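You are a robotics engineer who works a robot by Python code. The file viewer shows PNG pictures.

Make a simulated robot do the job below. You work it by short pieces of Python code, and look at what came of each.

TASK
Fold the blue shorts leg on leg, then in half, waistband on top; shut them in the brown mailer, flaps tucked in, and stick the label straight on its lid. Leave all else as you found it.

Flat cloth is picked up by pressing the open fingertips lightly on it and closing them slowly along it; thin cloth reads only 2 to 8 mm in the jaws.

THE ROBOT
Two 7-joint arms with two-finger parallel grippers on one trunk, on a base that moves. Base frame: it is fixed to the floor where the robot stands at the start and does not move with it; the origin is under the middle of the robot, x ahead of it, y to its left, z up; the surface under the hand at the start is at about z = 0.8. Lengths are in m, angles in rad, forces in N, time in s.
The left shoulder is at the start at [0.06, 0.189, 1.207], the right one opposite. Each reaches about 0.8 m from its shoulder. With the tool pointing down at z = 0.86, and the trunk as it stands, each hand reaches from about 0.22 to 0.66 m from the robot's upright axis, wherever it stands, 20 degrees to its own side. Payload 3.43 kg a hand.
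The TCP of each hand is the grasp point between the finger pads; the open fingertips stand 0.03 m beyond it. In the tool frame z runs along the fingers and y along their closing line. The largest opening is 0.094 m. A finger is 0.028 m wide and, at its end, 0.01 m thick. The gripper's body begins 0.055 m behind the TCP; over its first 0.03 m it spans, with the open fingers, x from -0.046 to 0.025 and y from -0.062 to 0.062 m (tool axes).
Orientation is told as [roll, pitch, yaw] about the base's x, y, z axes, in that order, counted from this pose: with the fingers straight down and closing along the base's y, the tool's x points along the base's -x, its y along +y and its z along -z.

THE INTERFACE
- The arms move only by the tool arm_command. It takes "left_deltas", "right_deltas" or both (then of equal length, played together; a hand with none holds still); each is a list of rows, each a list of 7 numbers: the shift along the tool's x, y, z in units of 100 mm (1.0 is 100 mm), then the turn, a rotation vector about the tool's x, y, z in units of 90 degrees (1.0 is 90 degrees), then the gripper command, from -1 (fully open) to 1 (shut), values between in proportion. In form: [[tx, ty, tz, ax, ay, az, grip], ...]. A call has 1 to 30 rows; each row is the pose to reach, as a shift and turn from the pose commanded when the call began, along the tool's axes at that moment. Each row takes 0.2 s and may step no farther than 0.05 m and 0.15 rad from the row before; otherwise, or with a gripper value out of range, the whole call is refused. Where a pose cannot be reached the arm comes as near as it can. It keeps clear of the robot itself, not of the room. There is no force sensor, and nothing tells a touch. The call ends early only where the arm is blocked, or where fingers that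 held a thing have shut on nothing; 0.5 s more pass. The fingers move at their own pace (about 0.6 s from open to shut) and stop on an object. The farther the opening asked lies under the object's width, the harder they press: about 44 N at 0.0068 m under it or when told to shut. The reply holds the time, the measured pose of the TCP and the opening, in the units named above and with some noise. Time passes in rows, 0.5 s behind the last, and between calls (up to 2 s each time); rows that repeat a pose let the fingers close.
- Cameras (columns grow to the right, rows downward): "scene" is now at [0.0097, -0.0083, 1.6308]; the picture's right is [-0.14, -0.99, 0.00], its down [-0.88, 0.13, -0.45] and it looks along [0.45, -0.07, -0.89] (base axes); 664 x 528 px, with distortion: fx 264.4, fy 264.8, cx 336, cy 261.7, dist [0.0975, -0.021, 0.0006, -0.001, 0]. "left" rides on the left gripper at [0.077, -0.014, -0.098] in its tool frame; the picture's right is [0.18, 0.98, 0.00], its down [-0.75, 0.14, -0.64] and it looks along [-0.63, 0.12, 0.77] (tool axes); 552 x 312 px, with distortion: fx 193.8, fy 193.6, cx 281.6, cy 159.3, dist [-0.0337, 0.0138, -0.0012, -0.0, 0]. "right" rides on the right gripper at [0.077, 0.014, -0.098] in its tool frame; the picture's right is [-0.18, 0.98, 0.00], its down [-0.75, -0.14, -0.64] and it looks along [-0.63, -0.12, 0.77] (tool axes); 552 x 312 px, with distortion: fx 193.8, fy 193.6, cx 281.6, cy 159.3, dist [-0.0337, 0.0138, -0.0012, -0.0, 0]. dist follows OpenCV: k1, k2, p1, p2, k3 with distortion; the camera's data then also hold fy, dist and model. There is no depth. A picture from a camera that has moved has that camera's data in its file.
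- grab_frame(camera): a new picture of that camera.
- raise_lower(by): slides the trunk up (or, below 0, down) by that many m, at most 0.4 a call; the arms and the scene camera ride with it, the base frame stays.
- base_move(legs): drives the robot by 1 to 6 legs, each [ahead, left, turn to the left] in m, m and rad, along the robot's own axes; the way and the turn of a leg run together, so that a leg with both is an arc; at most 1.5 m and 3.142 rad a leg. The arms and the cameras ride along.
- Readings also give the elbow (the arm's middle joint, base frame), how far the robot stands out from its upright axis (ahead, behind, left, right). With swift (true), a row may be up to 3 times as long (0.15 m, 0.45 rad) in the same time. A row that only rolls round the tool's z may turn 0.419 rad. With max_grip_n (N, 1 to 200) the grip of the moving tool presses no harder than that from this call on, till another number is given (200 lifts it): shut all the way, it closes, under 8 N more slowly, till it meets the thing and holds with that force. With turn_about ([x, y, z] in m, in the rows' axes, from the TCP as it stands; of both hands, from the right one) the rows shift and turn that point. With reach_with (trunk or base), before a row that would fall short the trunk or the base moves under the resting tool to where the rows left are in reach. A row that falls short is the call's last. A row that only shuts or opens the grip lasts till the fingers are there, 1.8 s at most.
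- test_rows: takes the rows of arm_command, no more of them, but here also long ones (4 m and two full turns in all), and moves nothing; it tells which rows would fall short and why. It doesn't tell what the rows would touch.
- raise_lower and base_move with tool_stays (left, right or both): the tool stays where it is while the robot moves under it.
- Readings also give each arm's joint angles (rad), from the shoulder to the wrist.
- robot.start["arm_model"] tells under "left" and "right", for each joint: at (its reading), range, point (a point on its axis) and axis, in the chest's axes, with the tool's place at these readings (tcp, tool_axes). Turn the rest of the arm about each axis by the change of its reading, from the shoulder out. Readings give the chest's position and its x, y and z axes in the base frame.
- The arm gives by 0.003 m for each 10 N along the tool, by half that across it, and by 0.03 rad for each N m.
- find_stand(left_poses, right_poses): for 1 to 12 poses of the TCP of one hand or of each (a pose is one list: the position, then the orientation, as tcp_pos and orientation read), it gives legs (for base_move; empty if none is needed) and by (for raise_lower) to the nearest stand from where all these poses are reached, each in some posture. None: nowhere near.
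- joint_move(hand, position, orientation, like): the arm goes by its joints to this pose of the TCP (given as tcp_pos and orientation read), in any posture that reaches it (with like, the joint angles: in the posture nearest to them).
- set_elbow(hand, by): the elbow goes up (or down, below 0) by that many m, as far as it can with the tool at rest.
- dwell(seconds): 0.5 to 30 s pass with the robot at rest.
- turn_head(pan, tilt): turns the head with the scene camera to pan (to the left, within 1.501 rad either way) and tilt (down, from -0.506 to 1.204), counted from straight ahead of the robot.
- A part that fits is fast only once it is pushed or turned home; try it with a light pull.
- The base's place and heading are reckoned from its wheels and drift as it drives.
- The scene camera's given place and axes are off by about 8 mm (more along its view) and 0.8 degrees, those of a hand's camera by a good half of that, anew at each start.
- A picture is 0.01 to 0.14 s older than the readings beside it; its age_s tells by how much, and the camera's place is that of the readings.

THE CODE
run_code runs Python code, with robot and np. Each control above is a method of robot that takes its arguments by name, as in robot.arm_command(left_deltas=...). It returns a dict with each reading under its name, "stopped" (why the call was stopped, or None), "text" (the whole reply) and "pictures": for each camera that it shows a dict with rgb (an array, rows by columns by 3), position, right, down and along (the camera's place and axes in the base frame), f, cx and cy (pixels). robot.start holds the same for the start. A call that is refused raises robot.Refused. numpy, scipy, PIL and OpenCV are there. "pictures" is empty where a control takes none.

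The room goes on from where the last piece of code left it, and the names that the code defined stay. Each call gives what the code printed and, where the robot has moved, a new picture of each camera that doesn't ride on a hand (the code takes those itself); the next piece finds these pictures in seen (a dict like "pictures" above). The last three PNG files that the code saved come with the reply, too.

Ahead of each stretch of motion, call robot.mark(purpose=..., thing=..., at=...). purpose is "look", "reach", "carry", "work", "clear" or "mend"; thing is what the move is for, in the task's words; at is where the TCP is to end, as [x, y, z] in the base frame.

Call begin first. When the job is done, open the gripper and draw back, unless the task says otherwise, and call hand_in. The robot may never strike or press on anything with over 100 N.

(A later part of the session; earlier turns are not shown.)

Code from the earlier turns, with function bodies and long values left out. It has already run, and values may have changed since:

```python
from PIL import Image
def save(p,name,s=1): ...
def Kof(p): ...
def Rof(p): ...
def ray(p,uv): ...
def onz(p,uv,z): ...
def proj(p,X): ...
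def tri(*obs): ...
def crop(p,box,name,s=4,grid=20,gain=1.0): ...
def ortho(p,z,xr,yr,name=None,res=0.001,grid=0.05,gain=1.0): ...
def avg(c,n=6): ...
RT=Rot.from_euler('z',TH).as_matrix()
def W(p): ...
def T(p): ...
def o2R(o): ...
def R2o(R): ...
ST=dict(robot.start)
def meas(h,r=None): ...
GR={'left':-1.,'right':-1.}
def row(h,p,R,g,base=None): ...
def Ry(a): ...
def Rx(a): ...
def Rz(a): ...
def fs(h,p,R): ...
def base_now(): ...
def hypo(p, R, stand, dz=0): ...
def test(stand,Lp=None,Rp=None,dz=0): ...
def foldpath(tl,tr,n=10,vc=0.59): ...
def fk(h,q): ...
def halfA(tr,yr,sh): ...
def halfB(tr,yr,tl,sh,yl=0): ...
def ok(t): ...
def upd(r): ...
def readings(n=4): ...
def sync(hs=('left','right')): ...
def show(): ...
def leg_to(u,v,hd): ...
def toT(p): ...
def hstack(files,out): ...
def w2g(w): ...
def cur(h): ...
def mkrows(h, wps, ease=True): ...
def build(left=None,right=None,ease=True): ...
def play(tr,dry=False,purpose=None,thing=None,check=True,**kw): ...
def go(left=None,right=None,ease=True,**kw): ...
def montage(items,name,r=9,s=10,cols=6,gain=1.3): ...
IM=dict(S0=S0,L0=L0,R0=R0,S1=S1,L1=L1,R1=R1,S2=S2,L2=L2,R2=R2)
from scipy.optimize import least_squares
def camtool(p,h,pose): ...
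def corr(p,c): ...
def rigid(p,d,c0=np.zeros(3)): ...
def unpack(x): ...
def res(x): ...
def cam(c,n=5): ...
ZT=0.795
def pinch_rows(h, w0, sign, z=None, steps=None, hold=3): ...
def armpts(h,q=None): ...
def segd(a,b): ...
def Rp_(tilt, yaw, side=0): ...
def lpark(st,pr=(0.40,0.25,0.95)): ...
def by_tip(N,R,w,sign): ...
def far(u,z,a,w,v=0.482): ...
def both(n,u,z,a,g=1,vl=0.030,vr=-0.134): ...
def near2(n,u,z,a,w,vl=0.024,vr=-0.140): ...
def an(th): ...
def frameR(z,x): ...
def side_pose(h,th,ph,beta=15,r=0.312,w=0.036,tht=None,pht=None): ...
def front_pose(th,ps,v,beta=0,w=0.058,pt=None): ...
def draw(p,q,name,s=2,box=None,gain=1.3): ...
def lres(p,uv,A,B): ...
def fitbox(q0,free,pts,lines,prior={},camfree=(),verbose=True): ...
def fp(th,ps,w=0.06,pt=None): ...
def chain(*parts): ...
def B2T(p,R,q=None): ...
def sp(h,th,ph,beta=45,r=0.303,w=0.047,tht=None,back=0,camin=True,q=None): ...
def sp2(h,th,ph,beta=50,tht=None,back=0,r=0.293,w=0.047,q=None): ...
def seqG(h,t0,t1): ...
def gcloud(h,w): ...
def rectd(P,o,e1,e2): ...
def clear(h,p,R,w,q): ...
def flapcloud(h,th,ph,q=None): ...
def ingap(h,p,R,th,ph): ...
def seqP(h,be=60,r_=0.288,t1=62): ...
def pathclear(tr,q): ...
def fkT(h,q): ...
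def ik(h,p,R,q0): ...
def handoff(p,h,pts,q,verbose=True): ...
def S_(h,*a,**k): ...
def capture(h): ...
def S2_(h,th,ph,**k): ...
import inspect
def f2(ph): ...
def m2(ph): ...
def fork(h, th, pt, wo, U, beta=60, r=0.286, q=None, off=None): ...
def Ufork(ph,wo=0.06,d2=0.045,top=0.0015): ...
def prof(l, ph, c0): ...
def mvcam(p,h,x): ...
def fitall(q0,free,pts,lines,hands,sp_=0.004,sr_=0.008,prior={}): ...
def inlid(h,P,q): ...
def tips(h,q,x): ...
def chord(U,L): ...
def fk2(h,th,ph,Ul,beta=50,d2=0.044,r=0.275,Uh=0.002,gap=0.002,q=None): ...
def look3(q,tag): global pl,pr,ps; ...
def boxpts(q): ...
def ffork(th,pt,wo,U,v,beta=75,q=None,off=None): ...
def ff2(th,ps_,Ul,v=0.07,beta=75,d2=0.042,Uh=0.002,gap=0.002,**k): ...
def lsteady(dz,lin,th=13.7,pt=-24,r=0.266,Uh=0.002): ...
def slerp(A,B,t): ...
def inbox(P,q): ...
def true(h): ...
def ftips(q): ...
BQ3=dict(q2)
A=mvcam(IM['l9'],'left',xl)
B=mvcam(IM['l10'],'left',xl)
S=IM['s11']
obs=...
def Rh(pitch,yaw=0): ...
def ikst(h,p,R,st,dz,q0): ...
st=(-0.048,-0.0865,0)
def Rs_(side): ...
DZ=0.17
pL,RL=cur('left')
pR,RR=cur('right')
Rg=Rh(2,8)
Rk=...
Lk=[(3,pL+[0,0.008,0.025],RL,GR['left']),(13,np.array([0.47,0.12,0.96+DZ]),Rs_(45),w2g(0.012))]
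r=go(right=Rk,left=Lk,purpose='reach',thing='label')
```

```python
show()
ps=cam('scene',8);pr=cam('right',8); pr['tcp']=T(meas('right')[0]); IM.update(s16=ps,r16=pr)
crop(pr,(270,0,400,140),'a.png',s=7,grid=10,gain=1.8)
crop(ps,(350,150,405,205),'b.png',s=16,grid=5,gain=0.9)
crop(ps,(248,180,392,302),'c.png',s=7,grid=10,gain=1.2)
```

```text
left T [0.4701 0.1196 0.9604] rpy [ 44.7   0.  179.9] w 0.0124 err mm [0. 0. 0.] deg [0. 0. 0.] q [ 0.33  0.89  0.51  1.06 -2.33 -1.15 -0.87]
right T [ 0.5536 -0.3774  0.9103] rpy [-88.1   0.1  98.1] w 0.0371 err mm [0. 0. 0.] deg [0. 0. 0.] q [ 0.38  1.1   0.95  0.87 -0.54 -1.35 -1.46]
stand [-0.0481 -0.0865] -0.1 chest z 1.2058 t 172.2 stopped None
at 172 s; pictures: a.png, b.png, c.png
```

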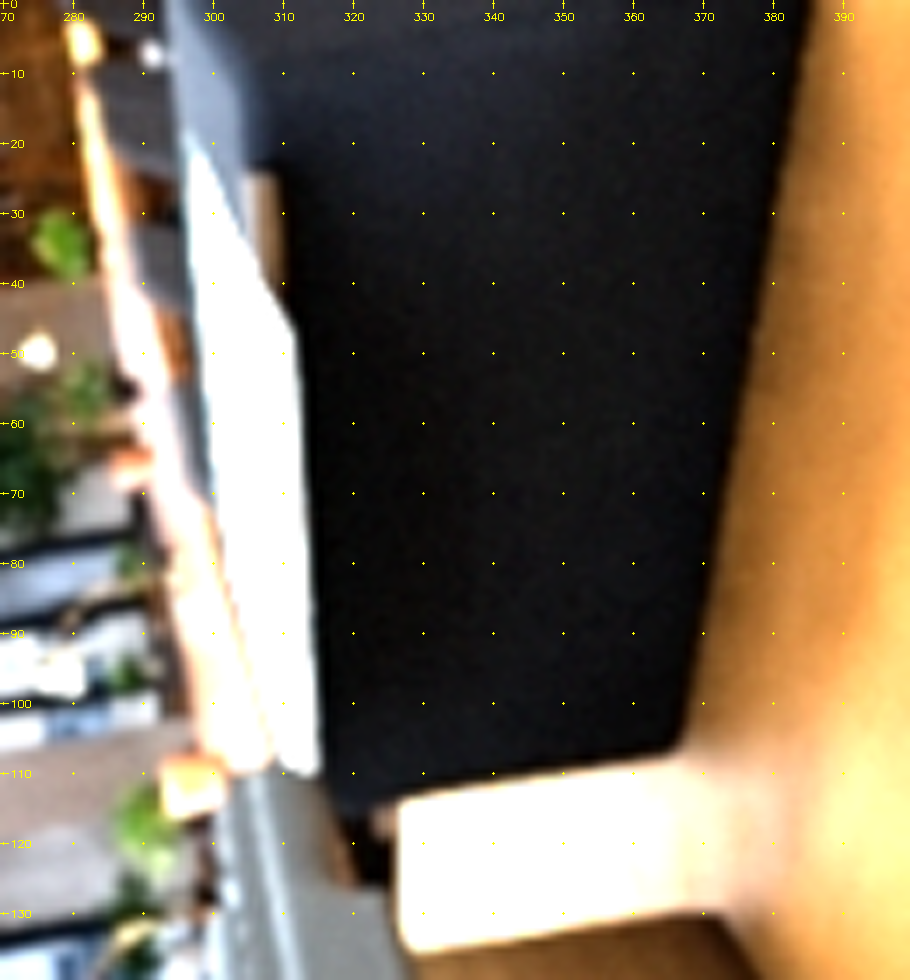

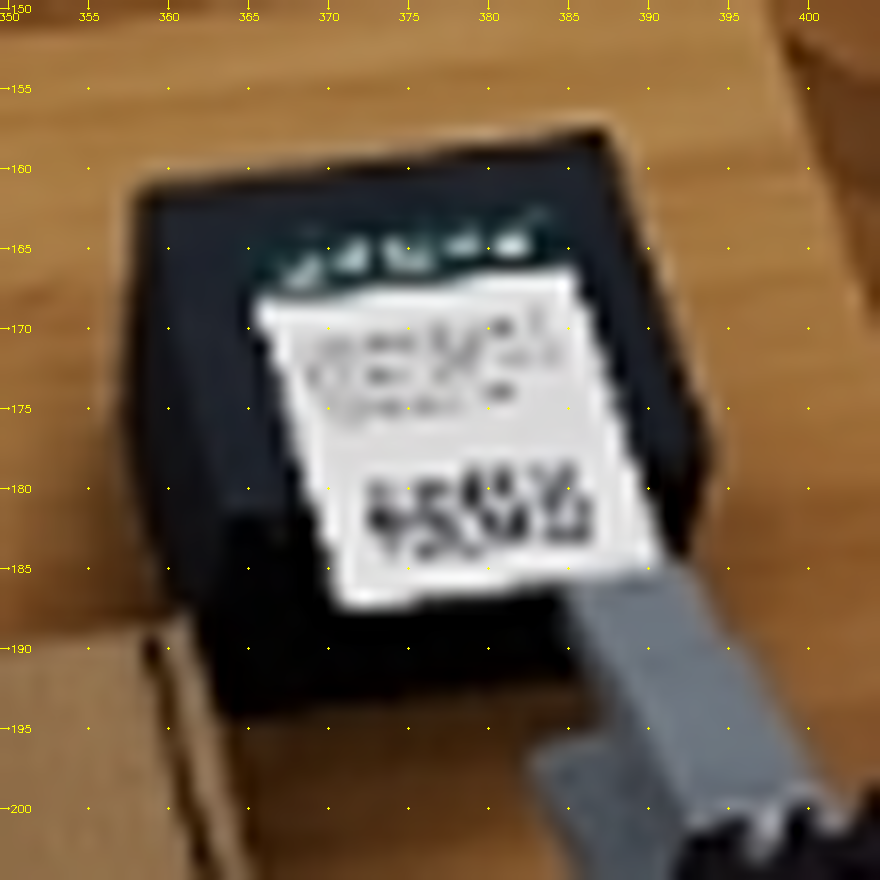

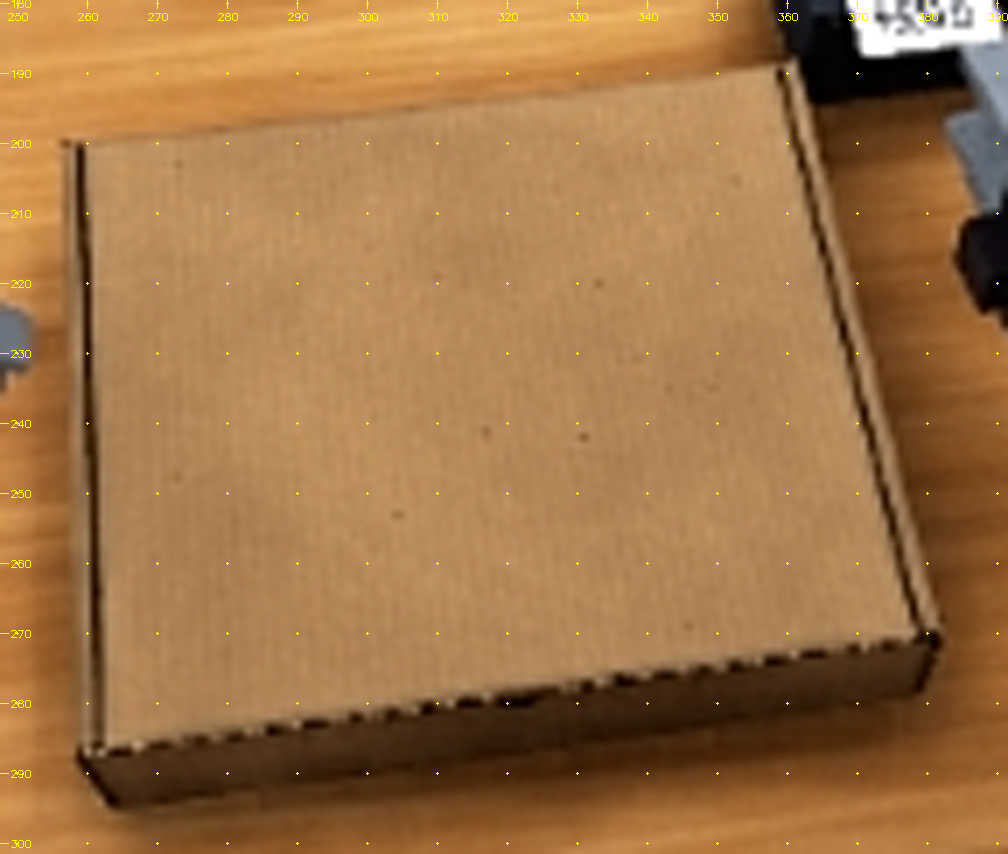

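```python
S2=IM['s16']
P={}
P['NL']=tri((A,obs['labNL'][0]),(B,obs['labNL'][1]),(S,obs['labNL'][2]),(S2,(370.6,187.7)))[0]
P['NR']=tri((A,obs['labNR'][0]),(B,obs['labNR'][1]),(S,obs['labNR'][2]),(S2,(391.2,185.0)))[0]
P['WR']=tri((A,obs['whiteFR'][0]),(B,obs['whiteFR'][1]),(S,obs['whiteFR'][2]),(S2,(385.2,166.0)))[0]
print(P)
for z in (0.871,): print([onz(S2,uv,z).round(4) for uv in [(370.6,187.7),(391.2,185.0),(365.2,168.1),(385.2,166.0)]])
P['foot']=onz(S2,(363.7,194.3),ZT); print(P['foot'])
o=boxpts(BQ3)
P['BRbot']=o['BRbot'];P['BRtop']=o['BRtop']
uv={'NL':(315.5,110.5),'NR':(311.8,47),'WR':(296,19),'foot':(367.5,107),'BRbot':(372.5,130),'BRtop':(328,135.5)}
def f(x):
    c=mvcam(pr,'right',x); return np.r_[np.concatenate([(proj(c,P[k])[0]-uv[k])/1.5 for k in uv]),x[:3]/0.008,x[3:]/0.01]
s_=least_squares(f,np.zeros(6),x_scale=0.003); print((s_.x[:3]*1000).round(1),np.degrees(s_.x[3:]).round(2),s_.fun.round(1))
XR=s_.x
c=mvcam(pr,'right',XR); print('NR',tri((c,uv['NR']),(S2,(391.2,185.0))),'NL',tri((c,uv['NL']),(S2,(370.6,187.7))))
pts=[('FLtop','s16',(258.5,287.6)),('FLbot','s16',(263.8,294.7)),('FRtop','s16',(382.2,270.4)),('FRbot','s16',(379.3,278.0)),('BLtop','s16',(256.3,199.8)),('BRtop','s16',(361.3,188.1))]
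BQ4=fitbox(dict(BQ3,th=0,ps=90,phL=90,phR=90),['u0','v0','yaw'],pts,[])
```

```text
{'NL': array([ 0.6498, -0.3277,  0.8714]), 'NR': array([ 0.6518, -0.4075,  0.8696]), 'WR': array([ 0.7494, -0.4061,  0.8718])}
[array([ 0.6487, -0.3283,  0.871 ]), array([ 0.6501, -0.4073,  0.871 ]), array([ 0.7491, -0.327 ,  0.871 ]), array([ 0.7483, -0.4064,  0.871 ])]
[ 0.6868 -0.317   0.795 ]
[-2.5 -2.7  1.2] [-0.23 -0.16 -0.19] [-0.   5.5  1.1 -0.9  2.   1.7  0.3 -5.1  1.  -1.7 -5.   0.3 -0.3 -0.3
  0.1 -0.4 -0.3 -0.3]
NR (array([ 0.6499, -0.4072,  0.8713]), array([0.0001, 0.0001])) NL (array([ 0.6554, -0.3321,  0.8676]), array([0.0034, 0.0034]))
{'u0': 0.3098, 'v0': -0.1031, 'yaw': 0.5527} cost 1.7 12
[ 0.2 -0.8  0.3  0.5 -0.1 -1.  -0.5  0.9  0.1  0.4 -0.1  0.4]
at 172 s; pictures: none, as the robot has not moved
```

```python
uv={'NR':(311.8,47),'WR':(296,19),'BRbot':(372.5,130),'BRtop':(328,135.5)}
o=boxpts(BQ4);P['BRbot']=o['BRbot'];P['BRtop']=o['BRtop'];P['NR']=np.array([0.6505,-0.4073,0.871])
s_=least_squares(f,np.zeros(6),x_scale=0.003); print((s_.x[:3]*1000).round(1),np.degrees(s_.x[3:]).round(2),s_.fun.round(1)); XR=s_.x
off=np.clip(XR[:3],-0.008,0.008); Rg=Rh(1,8)
pg=np.array([0.670,-0.3675,0.8712])-0.03*Rg[:,2]-off
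g=w2g(0.028)
r=go(right=[(5,pg-0.04*Rg[:,2]+[0,0,0.003],Rg,g),(5,pg,Rg,g)],purpose='reach',thing='label'); show()
pr=cam('right',6); pr['tcp']=T(meas('right')[0]); ps=cam('scene'); IM.update(s17=ps,r17=pr)
crop(pr,(180,0,420,220),'a.png',s=4,grid=20,gain=1.8);crop(ps,(345,150,425,230),'b.png',s=10,grid=10)
```

```text
[ 3.8 -1.7  1.5] [0.29 0.26 0.19] [ 0.4 -0.2  1.5  1.   2.1 -1.7 -4.4  0.8  0.5 -0.2  0.2  0.5  0.5  0.3]
left T [0.4703 0.1196 0.9599] rpy [ 44.7   0.  179.9] w 0.0124 err mm [ 0.2 -0.  -0.5] deg [0. 0. 0.] q [ 0.33  0.89  0.51  1.06 -2.32 -1.14 -0.87]
right T [ 0.6368 -0.3705  0.8693] rpy [-88.7  -0.2  98.1] w 0.0291 err mm [ 0.3 -0.5 -0.9] deg [0.3 0.2 0.1] q [ 0.3   1.56  0.57  0.51 -0.49 -1.1  -1.34]
stand [-0.0481 -0.0865] -0.1 chest z 1.2058 t 174.5 stopped None
at 175 s; pictures: scene, a.png, b.png
```

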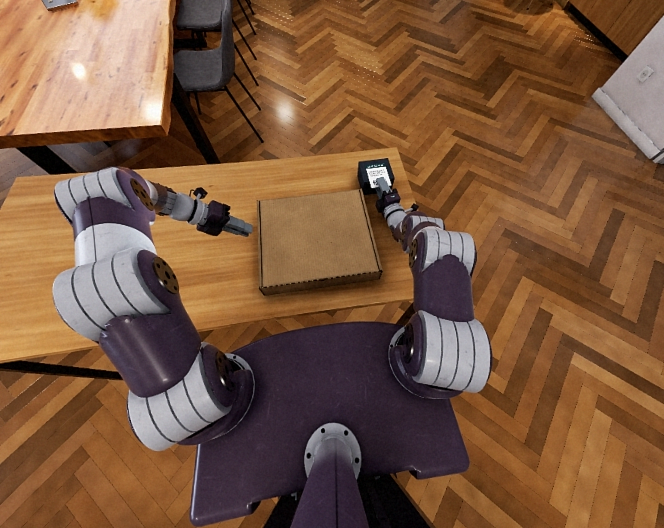

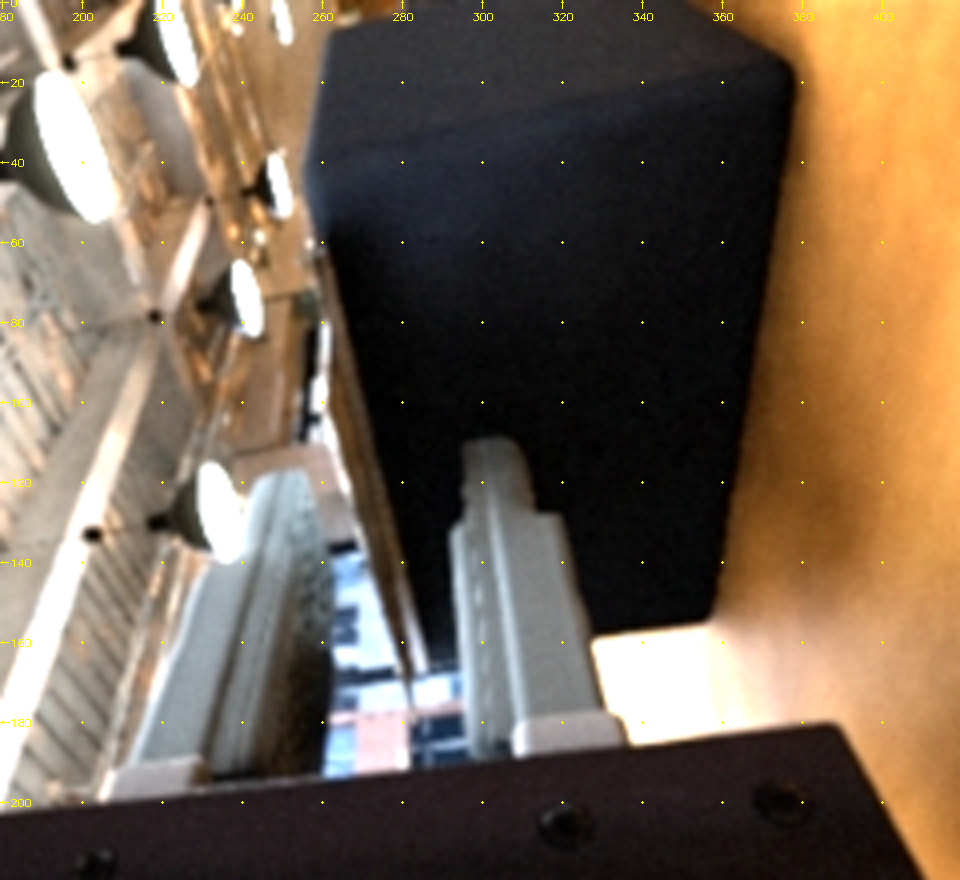

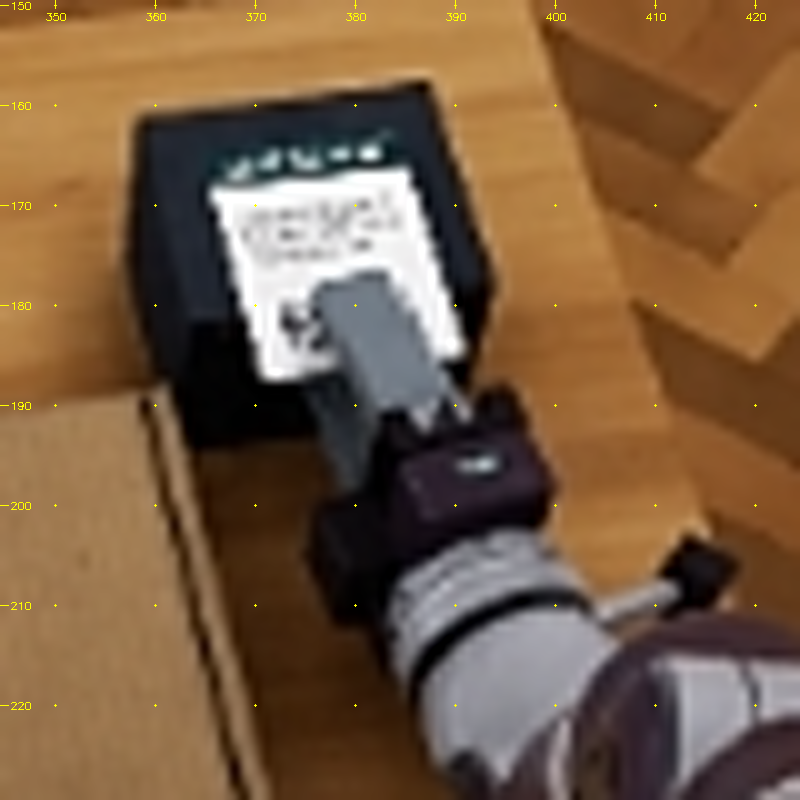

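```python
crop(pr,(240,50,310,190),'a.png',s=7,grid=10,gain=1.8)
p,R=meas('right');p=T(p);R=RT.T@R
for z in (0.868,0.870,0.872,0.874):
    print(z,[proj(pr,np.array([u,v,z])-np.r_[XR[:2],0])[0].round(1) for u,v in [(0.6505,-0.4073),(0.649,-0.328),(0.686,-0.407),(0.686,-0.328)]])
print(p,[proj(pr,p+R@np.array([x,y,0.03]))[0].round(1) for y in (-0.0145,0,0.0145) for x in (0.014,)])
```

```text
0.868 [array([267.7,  97.9]), array([288.7, 180.1]), array([268. ,  71.8]), array([286.1, 150. ])]
0.87 [array([264.2,  98.5]), array([286.4, 180.4]), array([265.2,  72.3]), array([284.1, 150.3])]
0.872 [array([260.9,  99.1]), array([284.1, 180.8]), array([262.4,  72.9]), array([282.1, 150.6])]
0.874 [array([257.5,  99.8]), array([281.9, 181.1]), array([259.6,  73.5]), array([280.2, 150.9])]
[ 0.6368 -0.3705  0.8693] [array([256. , 116.2]), array([274.9, 113.1]), array([294.2, 109.9])]
at 175 s; pictures: a.png
```

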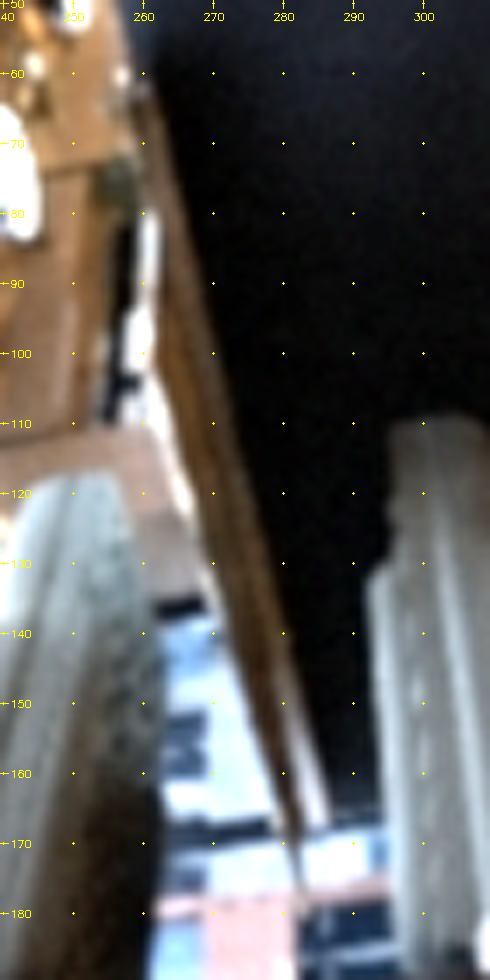

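```python
pg=cur('right')[0]+[0.003,0,0.003]
r=go(right=[(2,pg,Rg,w2g(0.016)),(3,pg,Rg,1.0)],purpose='reach',thing='label',max_grip_n=30); 
if ST['right_gripper_width']>0.008: r=go(right=[(1,pg,Rg,1.0)],purpose='reach',thing='label')
show()
r=go(right=[(6,pg+[-0.012,0,0.016],Rg,1.0)],purpose='work',thing='label'); show()
pr=cam('right',6); pr['tcp']=T(meas('right')[0]); ps=cam('scene'); IM.update(s18=ps,r18=pr)
crop(pr,(180,0,420,220),'a.png',s=4,grid=20,gain=1.8);crop(ps,(345,150,425,230),'b.png',s=10,grid=10)
```

```text
left T [0.4706 0.1197 0.9596] rpy [ 44.7  -0.1 179.9] w 0.0124 err mm [ 0.5  0.1 -0.8] deg [ 0.   0.1 -0. ] q [ 0.33  0.89  0.51  1.06 -2.32 -1.14 -0.87]
right T [ 0.6396 -0.3706  0.8718] rpy [-88.7  -0.2  98. ] w 0.0046 err mm [ 0.1 -0.6 -1.4] deg [0.3 0.2 0. ] q [ 0.3   1.55  0.57  0.51 -0.49 -1.09 -1.33]
stand [-0.0481 -0.0865] -0.1 chest z 1.2058 t 176.6 stopped None
left T [0.4715 0.1193 0.9595] rpy [ 44.7  -0.1 179.9] w 0.0124 err mm [ 1.4 -0.3 -0.9] deg [ 0.   0.1 -0. ] q [ 0.34  0.89  0.52  1.07 -2.32 -1.14 -0.88]
right T [ 0.628  -0.3703  0.8821] rpy [-87.2  -0.7  98.1] w 0.0048 err mm [ 0.6 -0.3 -7.1] deg [1.1 1.6 0.1] q [ 0.3   1.4   0.68  0.61 -0.49 -1.13 -1.35]
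stand [-0.0481 -0.0865] -0.1 chest z 1.206 t 178.1 stopped None
at 178 s; pictures: scene, a.png, b.png
```

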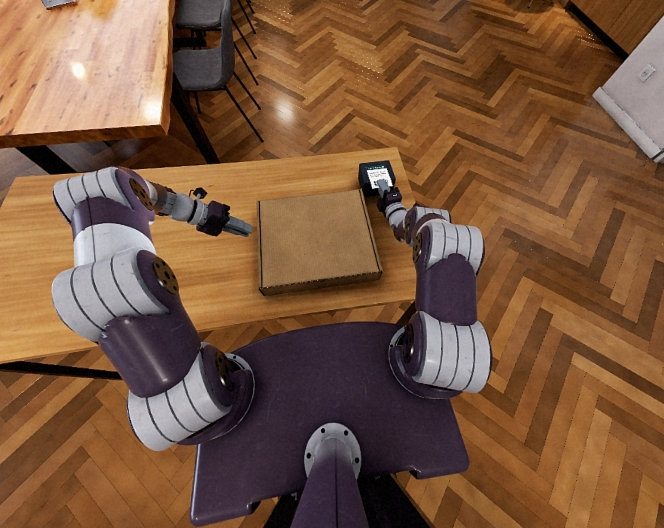

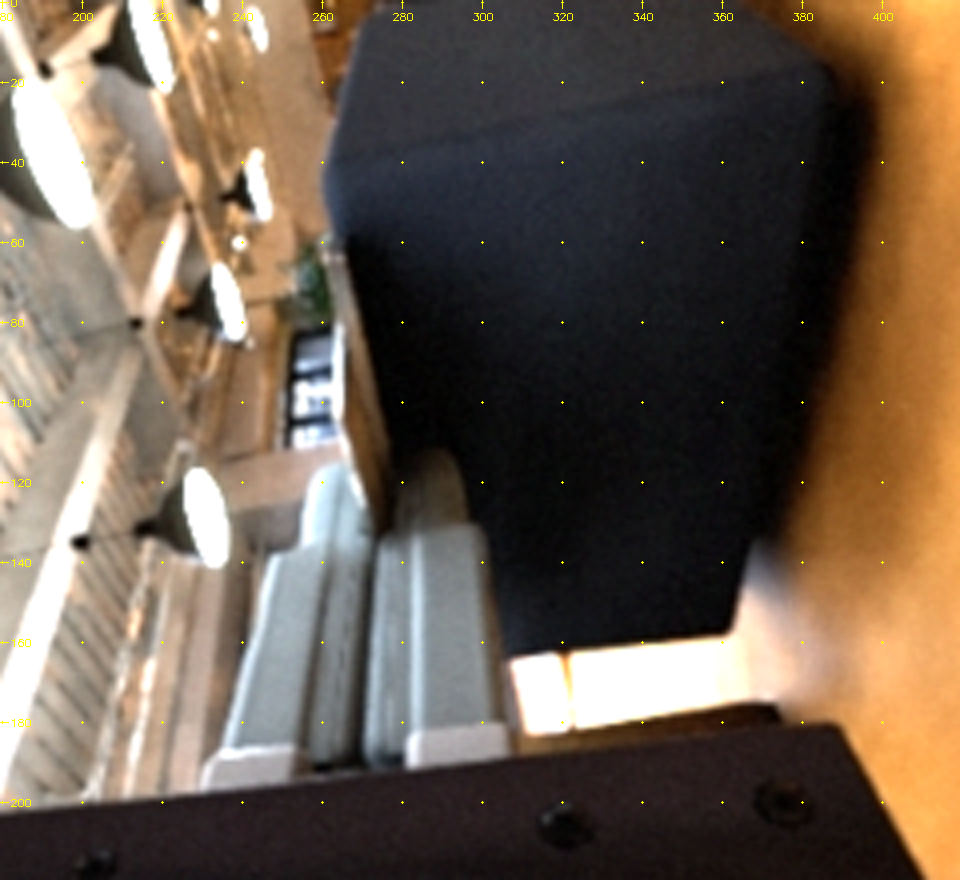

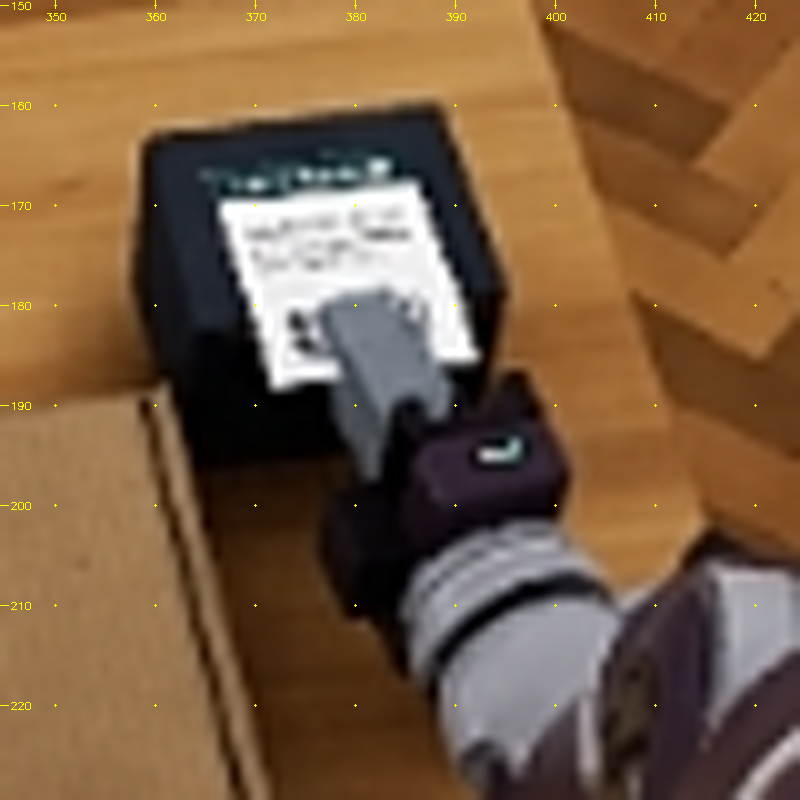

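```python
r=go(right=[(6,pg,Rg,1.0)],purpose='mend',thing='label dispenser'); show()
pr=cam('right',6); pr['tcp']=T(meas('right')[0]); ps=cam('scene'); IM.update(s19=ps,r19=pr)
crop(pr,(220,0,420,200),'a.png',s=3,grid=20,gain=1.8);crop(ps,(345,150,405,210),'b.png',s=10,grid=10); hstack(['a.png','b.png'],'c1.png') if False else None
a1=np.hstack([np.array(Image.open('a.png')),np.array(Image.open('b.png'))])
r=go(right=[(5,pg+[-0.007,0,0],Rg,1.0)],purpose='work',thing='label'); show()
pr=cam('right',6); pr['tcp']=T(meas('right')[0]); ps=cam('scene'); IM.update(s20=ps,r20=pr)
crop(pr,(220,0,420,200),'a.png',s=3,grid=20,gain=1.8);crop(ps,(345,150,405,210),'b.png',s=10,grid=10)
a2=np.hstack([np.array(Image.open('a.png')),np.array(Image.open('b.png'))])
Image.fromarray(np.vstack([a1,a2])).save('c.png')
import os; os.remove('a.png'); os.remove('b.png')
```

```text
left T [0.4696 0.1193 0.96  ] rpy [ 44.7   0.  179.9] w 0.0124 err mm [-0.4 -0.3 -0.4] deg [0. 0. 0.] q [ 0.33  0.9   0.51  1.06 -2.33 -1.15 -0.87]
right T [ 0.6364 -0.3717  0.8719] rpy [-88.8  -0.3  97.8] w 0.0047 err mm [-3.1 -1.7 -1.3] deg [ 0.3  0.1 -0.2] q [ 0.3   1.54  0.58  0.52 -0.49 -1.1  -1.34]
stand [-0.0482 -0.0865] -0.1 chest z 1.2058 t 179.8 stopped None
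left T [0.4711 0.1194 0.9592] rpy [ 44.7  -0.1 179.9] w 0.0124 err mm [ 1.1 -0.2 -1.2] deg [ 0.   0.1 -0. ] q [ 0.34  0.89  0.52  1.07 -2.32 -1.14 -0.88]
right T [ 0.6363 -0.3716  0.8721] rpy [-88.5  -0.3  97.7] w 0.0047 err mm [ 3.9 -1.6 -1.1] deg [ 0.4  0.4 -0.3] q [ 0.3   1.52  0.6   0.53 -0.48 -1.11 -1.35]
stand [-0.048  -0.0865] -0.0 chest z 1.2058 t 180.9 stopped None
at 181 s; pictures: scene, c.png
```

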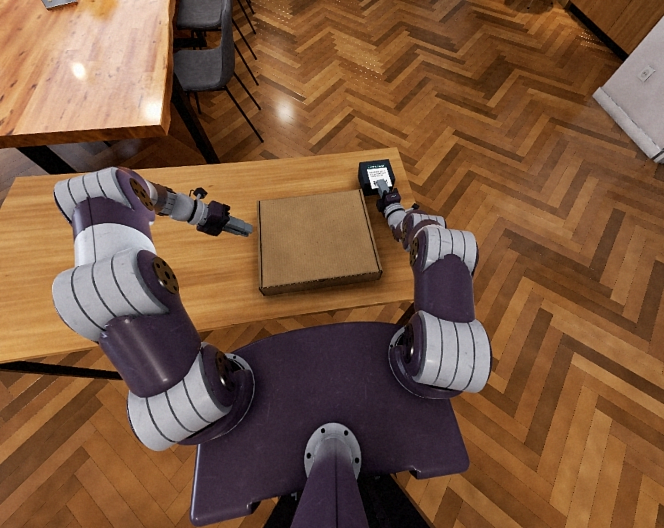

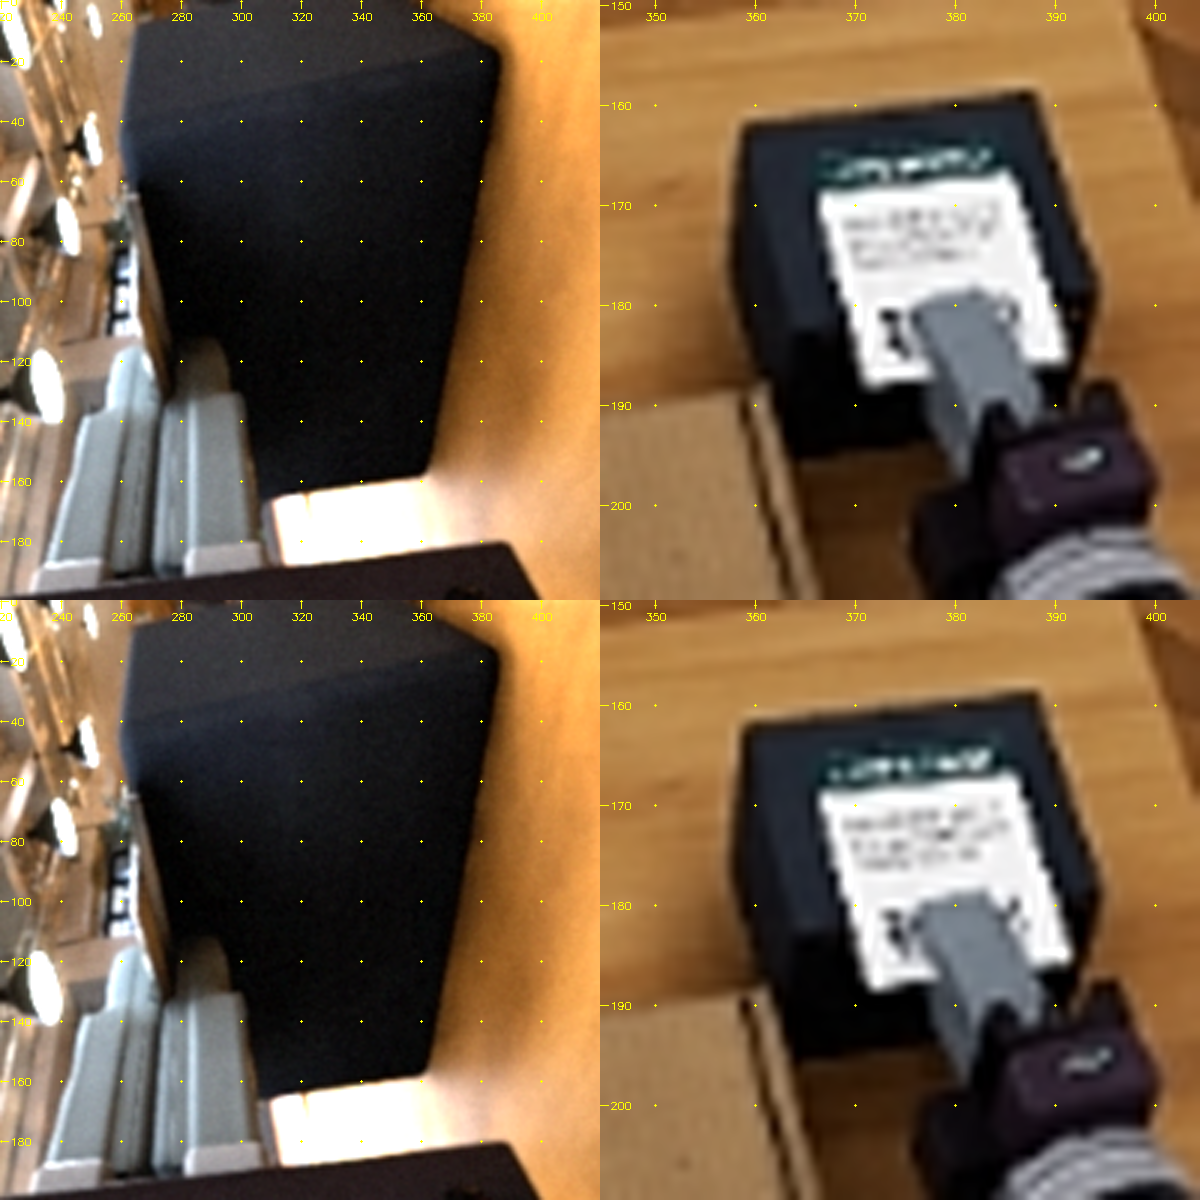

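```python
def lk(tag):
    global pr,ps
    pr=cam('right',6); pr['tcp']=T(meas('right')[0]); ps=cam('scene'); IM.update({'s'+tag:ps,'r'+tag:pr})
    crop(pr,(220,0,420,200),'t1.png',s=3,grid=20,gain=1.8);crop(ps,(345,150,405,210),'t2.png',s=10,grid=10)
    a=np.hstack([np.array(Image.open('t1.png')),np.array(Image.open('t2.png'))]); os.remove('t1.png');os.remove('t2.png'); Image.fromarray(a).save('c.png')
r=go(right=[(4,pg+[-0.014,0,0],Rg,1.0)],purpose='work',thing='label'); show(); lk('21')
```

```text
left T [0.4711 0.1195 0.9592] rpy [ 44.7  -0.1 179.9] w 0.0124 err mm [ 1.  -0.1 -1.2] deg [ 0.   0.1 -0. ] q [ 0.34  0.89  0.52  1.07 -2.32 -1.14 -0.88]
right T [ 0.6294 -0.3705  0.8722] rpy [-88.5  -0.3  97.9] w 0.0047 err mm [ 3.9 -0.5 -1. ] deg [ 0.4  0.4 -0.1] q [ 0.3   1.49  0.64  0.56 -0.48 -1.13 -1.36]
stand [-0.0481 -0.0865] -0.1 chest z 1.2059 t 182.1 stopped None
at 182 s; pictures: scene, c.png
```

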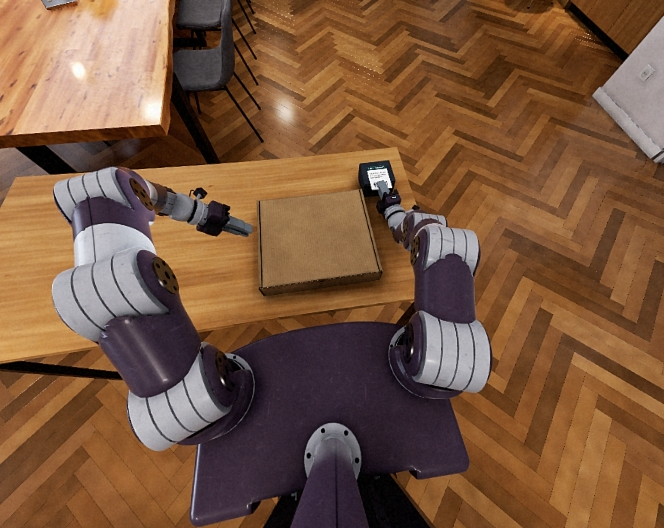

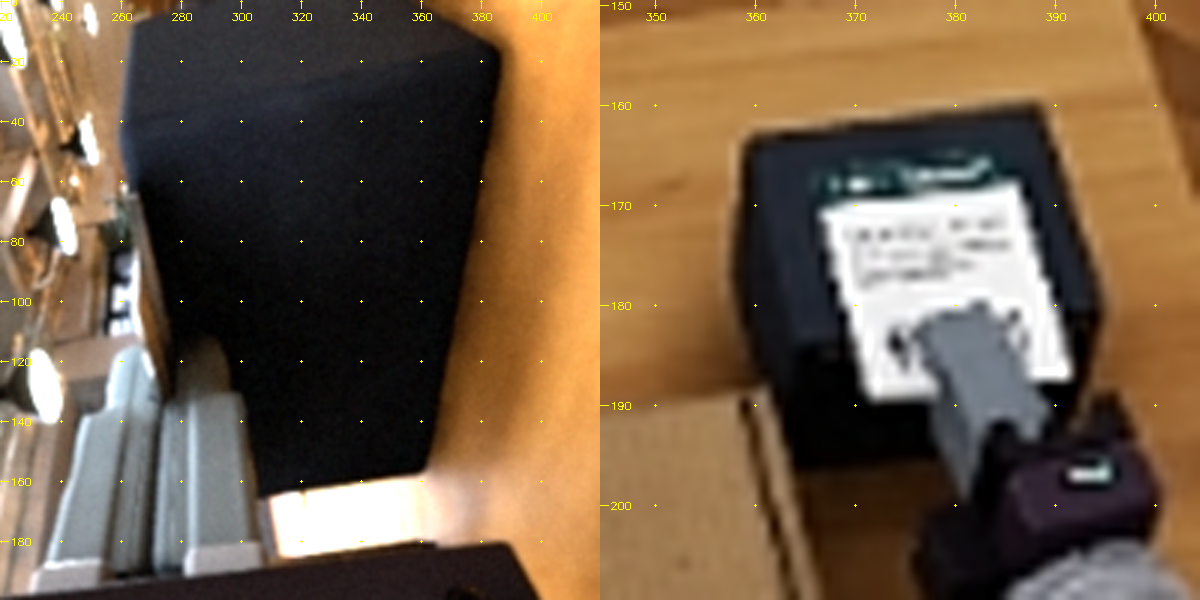

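```python
print(robot.start.get('stands out'))
def lpress(c,side,fw,w=0.0046):
    R=Ry(-fw)@Rs_(side)
    k=[np.array([x,y*(w/2+0.01),0.03]) for x in (-0.014,0.014) for y in (-1,1)]
    lo=min(k,key=lambda v:(R@v)[2]); return np.array(c)-R@lo,R
qL0=np.array(ST['left_joint angles']);qR0=np.array(ST['right_joint angles']); pRr,RRr=cur('right')
C=[0.705,-0.317,0.871]
for side,fw in ((45,25),(40,40),(35,30)):
  p,R=lpress(C,side,fw); print(side,fw,p.round(3),R[:,2].round(2),clear('left',p,R,0.0046,BQ4))
  for st in [(0.02,-0.15,-20),(0.02,-0.2,-25),(0.04,-0.18,-20),(0.0,-0.24,-20)]:
    for dz in (0,-0.05):
        a,ea=ikst('left',p,R,st,dz,qL0); b,eb=ikst('right',pRr,RRr,st,dz,qR0)
        print('  ',st,dz,'L',a.round(2),round(ea,3),'R',b.round(2),round(eb,3))
crop(ps,(370,270,450,350),'a.png',s=8,grid=10,gain=2.0)
```

```text
[0.43, 0.23, 0.38, 0.28]
45 25 [ 0.705 -0.304  0.904] [ 0.3  -0.71 -0.64] {'frontflap': 330, 'lid': 35, 'front': 330, 'lw': 258, 'rw': 47, 'table': 76}
   (0.02, -0.15, -20) 0 L [ 0.02  1.27  0.44  0.61 -1.78 -0.63 -0.96] 0.001 R [-0.22  1.42  0.72  0.6  -0.29 -1.18 -1.46] 0.0
   (0.02, -0.15, -20) -0.05 L [ 0.02  1.1   0.48  0.71 -1.81 -0.64 -0.92] 0.001 R [-0.22  1.19  0.81  0.77 -0.28 -1.2  -1.47] 0.0
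   (0.02, -0.2, -25) 0 L [ 0.22  1.11  0.62  0.71 -1.7  -0.69 -1.16] 0.001 R [-0.43  1.48  0.66  0.56 -0.16 -1.11 -1.5 ] 0.0
   (0.02, -0.2, -25) -0.05 L [ 0.22  0.95  0.63  0.81 -1.74 -0.69 -1.1 ] 0.001 R [-0.43  1.24  0.77  0.72 -0.16 -1.14 -1.51] 0.0
   (0.04, -0.18, -20) 0 L [ 0.07  1.11  0.63  0.69 -1.67 -0.65 -1.13] 0.001 R [-0.29  1.35  0.8   0.68 -0.2  -1.25 -1.51] 0.0
   (0.04, -0.18, -20) -0.05 L [ 0.07  0.95  0.64  0.8  -1.71 -0.65 -1.08] 0.001 R [-0.29  1.13  0.88  0.84 -0.2  -1.27 -1.51] 0.0
   (0.0, -0.24, -20) 0 L [ 0.2   1.27  0.43  0.64 -1.84 -0.75 -1.03] 0.0 R [-0.44  1.5   0.63  0.55 -0.05 -1.09 -1.55] 0.001
   (0.0, -0.24, -20) -0.05 L [ 0.2   1.1   0.47  0.74 -1.87 -0.76 -0.99] 0.0 R [-0.44  1.25  0.74  0.71 -0.05 -1.12 -1.55] 0.001
40 40 [ 0.696 -0.307  0.904] [ 0.49 -0.64 -0.59] {'frontflap': 280, 'lid': 26, 'front': 280, 'lw': 263, 'rw': 42, 'table': 76}
   (0.02, -0.15, -20) 0 L [-0.04  1.04  1.01  0.25 -1.49 -0.43 -1.34] 0.002 R [-0.22  1.42  0.72  0.6  -0.29 -1.18 -1.46] 0.0
   (0.02, -0.15, -20) -0.05 L [-0.04  0.85  1.04  0.4  -1.52 -0.43 -1.3 ] 0.002 R [-0.22  1.19  0.81  0.77 -0.28 -1.2  -1.47] 0.0
   (0.02, -0.2, -25) 0 L [ 0.16  0.88  1.13  0.42 -1.35 -0.53 -1.59] 0.002 R [-0.43  1.48  0.66  0.56 -0.16 -1.11 -1.5 ] 0.0
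   (0.02, -0.2, -25) -0.05 L [ 0.16  0.69  1.15  0.56 -1.4  -0.52 -1.53] 0.002 R [-0.43  1.24  0.77  0.72 -0.16 -1.14 -1.51] 0.0
   (0.04, -0.18, -20) 0 L [ 0.    0.89  1.18  0.32 -1.36 -0.47 -1.52] 0.002 R [-0.29  1.35  0.8   0.68 -0.2  -1.25 -1.51] 0.0
   (0.04, -0.18, -20) -0.05 L [ 0.    0.7   1.2   0.47 -1.41 -0.47 -1.46] 0.002 R [-0.29  1.13  0.88  0.84 -0.2  -1.27 -1.51] 0.0
   (0.0, -0.24, -20) 0 L [ 0.15  1.01  0.92  0.47 -1.47 -0.57 -1.51] 0.002 R [-0.44  1.5   0.63  0.55 -0.05 -1.09 -1.55] 0.001
   (0.0, -0.24, -20) -0.05 L [ 0.15  0.84  0.94  0.6  -1.51 -0.57 -1.46] 0.002 R [-0.44  1.25  0.74  0.71 -0.05 -1.12 -1.55] 0.001
35 30 [ 0.701 -0.31   0.905] [ 0.41 -0.57 -0.71] {'frontflap': 318, 'lid': 41, 'front': 317, 'lw': 299, 'rw': 46, 'table': 76}
   (0.02, -0.15, -20) 0 L [-0.06  1.12  0.62  0.6  -1.81 -0.39 -0.94] 0.001 R [-0.22  1.42  0.72  0.6  -0.29 -1.18 -1.46] 0.0
   (0.02, -0.15, -20) -0.05 L [-0.06  0.97  0.61  0.74 -1.87 -0.4  -0.88] 0.001 R [-0.22  1.19  0.81  0.77 -0.28 -1.2  -1.47] 0.0
   (0.02, -0.2, -25) 0 L [ 0.14  0.93  0.86  0.63 -1.68 -0.45 -1.17] 0.001 R [-0.43  1.48  0.66  0.56 -0.16 -1.11 -1.5 ] 0.0
   (0.02, -0.2, -25) -0.05 L [ 0.14  0.79  0.83  0.78 -1.74 -0.45 -1.11] 0.001 R [-0.43  1.24  0.77  0.72 -0.16 -1.14 -1.51] 0.0
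   (0.04, -0.18, -20) 0 L [-0.01  0.94  0.86  0.6  -1.68 -0.41 -1.11] 0.002 R [-0.29  1.35  0.8   0.68 -0.2  -1.25 -1.51] 0.0
   (0.04, -0.18, -20) -0.05 L [-0.01  0.8   0.83  0.75 -1.74 -0.41 -1.05] 0.001 R [-0.29  1.13  0.88  0.84 -0.2  -1.27 -1.51] 0.0
   (0.0, -0.24, -20) 0 L [ 0.13  1.08  0.65  0.65 -1.8  -0.51 -1.09] 0.001 R [-0.44  1.5   0.63  0.55 -0.05 -1.09 -1.55] 0.001
   (0.0, -0.24, -20) -0.05 L [ 0.13  0.93  0.64  0.77 -1.86 -0.51 -1.03] 0.001 R [-0.44  1.25  0.74  0.71 -0.05 -1.12 -1.55] 0.001
at 182 s; pictures: a.png
```

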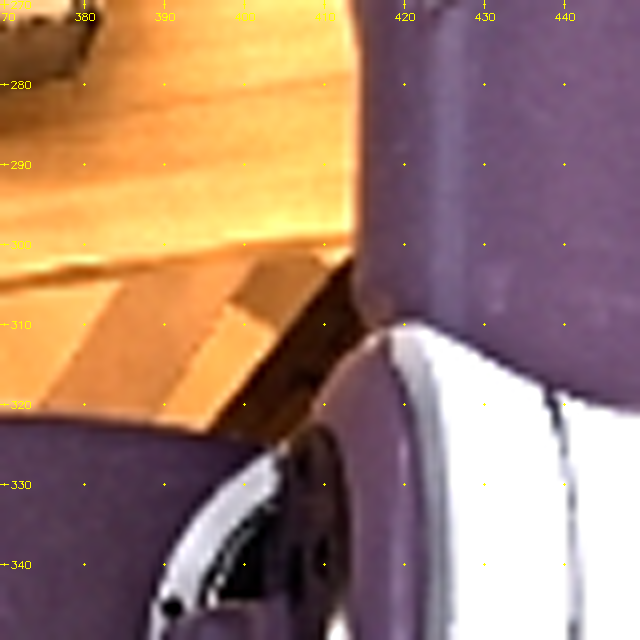

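```python
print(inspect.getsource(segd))
p,R=lpress(C,43,30)
def armgap(a,b):
    A_=armpts('left',a);B_=armpts('right',b)
    return min(segd(A_[i],A_[i+1],B_[j],B_[j+1]) for i in range(1,6) for j in range(1,6))
for st in [(0.0,-0.14,-18),(0.01,-0.15,-20),(0.01,-0.13,-18)]:
    a,ea=ikst('left',p,R,st,0,qL0); b,eb=ikst('right',pRr,RRr,st,0,qR0)
    print(st,a.round(2),round(ea,3),b.round(2),round(eb,3),round(armgap(a,b),3),ok(test(st,Lp=[(p+[0,0,0.04],R),(p-[0,0,0.01],R)])),ok(test(st,Rp=[(pRr,RRr),(pRr+[-0.03,0,0.03],RRr)])),leg_to(*st))
from scipy.spatial import cKDTree
GLc=p+gcloud('left',0.0046)@R.T; GRc=pRr+gcloud('right',0.0046)@RRr.T
print('hand gap',cKDTree(GLc).query(GRc)[0].min(),cKDTree(GLc).query(GRc+[-0.01,0,0.03])[0].min())
```

```text
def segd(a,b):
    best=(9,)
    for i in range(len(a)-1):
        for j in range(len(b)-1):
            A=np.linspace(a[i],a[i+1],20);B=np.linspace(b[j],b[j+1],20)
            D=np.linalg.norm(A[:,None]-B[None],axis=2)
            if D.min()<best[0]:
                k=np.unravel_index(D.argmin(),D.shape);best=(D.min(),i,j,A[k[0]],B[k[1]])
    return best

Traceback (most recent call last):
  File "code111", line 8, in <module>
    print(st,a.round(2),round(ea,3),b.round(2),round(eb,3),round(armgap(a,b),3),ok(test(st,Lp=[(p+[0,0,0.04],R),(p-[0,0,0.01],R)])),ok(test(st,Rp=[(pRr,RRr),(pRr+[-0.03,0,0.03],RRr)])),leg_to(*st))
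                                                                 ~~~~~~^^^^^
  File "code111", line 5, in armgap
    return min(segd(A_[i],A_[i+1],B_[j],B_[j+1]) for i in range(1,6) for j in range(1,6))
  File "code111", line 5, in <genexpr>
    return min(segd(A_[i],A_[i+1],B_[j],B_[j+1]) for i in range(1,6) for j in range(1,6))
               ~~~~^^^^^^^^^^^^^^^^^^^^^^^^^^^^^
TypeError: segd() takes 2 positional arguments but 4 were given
at 182 s; pictures: none, as the robot has not moved
```

```python
def armgap(a,b): return segd(armpts('left',a)[1:7],armpts('right',b)[1:7])[0]
for st in [(0.0,-0.14,-18),(0.01,-0.15,-20),(0.01,-0.13,-18)]:
    a,ea=ikst('left',p,R,st,0,qL0); b,eb=ikst('right',pRr,RRr,st,0,qR0)
    print(st,a.round(2),round(ea,3),b.round(2),round(eb,3),round(armgap(a,b),3),ok(test(st,Lp=[(p+[0,0,0.04],R),(p-[0,0,0.01],R)])),ok(test(st,Rp=[(pRr,RRr),(pRr+[-0.03,0,0.03],RRr)])),leg_to(*st))
from scipy.spatial import cKDTree
GLc=p+gcloud('left',0.0046)@R.T; GRc=pRr+gcloud('right',0.0046)@RRr.T
print('hand gap',cKDTree(GLc).query(GRc)[0].min(),cKDTree(GLc).query(GRc+[-0.01,0,0.03])[0].min())
```

```text
(0.0, -0.14, -18) [-0.04  1.38  0.35  0.52 -1.82 -0.56 -0.92] 0.001 [-0.16  1.48  0.66  0.56 -0.32 -1.13 -1.44] 0.0 0.264 ok ok [0.05616540513951269, -0.04544813644464946, -0.3116784082777886]
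(0.01, -0.15, -20) [ 0.01  1.23  0.53  0.56 -1.71 -0.56 -1.06] 0.001 [-0.22  1.46  0.68  0.57 -0.29 -1.14 -1.45] 0.0 0.264 ok ok [0.06865752746764835, -0.052641547026010635, -0.3465849933176751]
(0.01, -0.13, -18) [-0.07  1.33  0.41  0.52 -1.78 -0.54 -0.95] 0.001 [-0.14  1.44  0.69  0.59 -0.34 -1.16 -1.44] 0.0 0.264 ok ok [0.06449742960924681, -0.03395012270912326, -0.3116784082777886]
hand gap 0.04582333751758573 0.04995400815275752
at 182 s; pictures: scene
```

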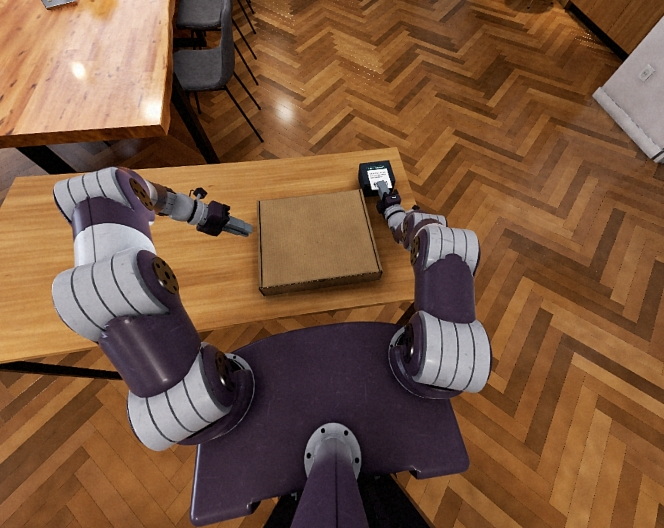

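```python
robot.mark(purpose='reach',thing='label dispenser, to steady it',at=list(map(float,W(p+[0,0,0.03]))))
r=upd(robot.base_move(legs=[leg_to(0.01,-0.15,-20)],tool_stays='right')); print(r.get('stopped')); sync(); show()
if not r.get('stopped'):
    pL,RL=cur('left'); p,R=lpress(C,43,30)
    r=go(left=[(8,p+[-0.01,0.03,0.045],slerp(RL,R,0.9),1.0),(3,p+[0,0.002,0.022],R,1.0)],purpose='reach',thing='label dispenser, to steady it'); show()
ps=cam('scene');pl=cam('left');pr=cam('right'); pl['tcp']=T(meas('left')[0]);pr['tcp']=T(meas('right')[0]); IM.update(s22=ps,l22=pl,r22=pr)
crop(ps,(160,120,400,330),'a.png',s=4,grid=20,gain=1.1);crop(pl,(0,0,552,312),'b.png',s=2,grid=20,gain=1.5);crop(pr,(0,0,552,312),'c.png',s=2,grid=0)
```

```text
None
left T [ 0.569  -0.1294  0.9591] rpy [ 44.8  -0.1 160.3] w 0.0124 err mm [0. 0. 0.] deg [0. 0. 0.] q [ 0.33  0.89  0.52  1.07 -2.32 -1.14 -0.88]
right T [ 0.6296 -0.3678  0.8724] rpy [-88.4  -0.4  98.3] w 0.0047 err mm [0. 0. 0.] deg [0. 0. 0.] q [-0.22  1.46  0.68  0.57 -0.3  -1.13 -1.44]
stand [ 0.0106 -0.1495] -19.6 chest z 1.206 t 185.4 stopped None
left T [ 0.7018 -0.3033  0.9272] rpy [ 42.9  30.3 180. ] w 0.0 err mm [-0.1  0.2  0.9] deg [-0.  -0.3  0. ] q [ 0.    1.15  0.52  0.66 -1.68 -0.55 -1.1 ]
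right T [ 0.6296 -0.3678  0.8725] rpy [-88.1  -0.5  98.2] w 0.0046 err mm [0.  0.  0.1] deg [ 0.2  0.3 -0.1] q [-0.22  1.45  0.68  0.58 -0.29 -1.12 -1.44]
stand [ 0.0105 -0.1493] -19.6 chest z 1.2061 t 188.0 stopped None
at 188 s; pictures: scene, a.png, b.png, c.png
```

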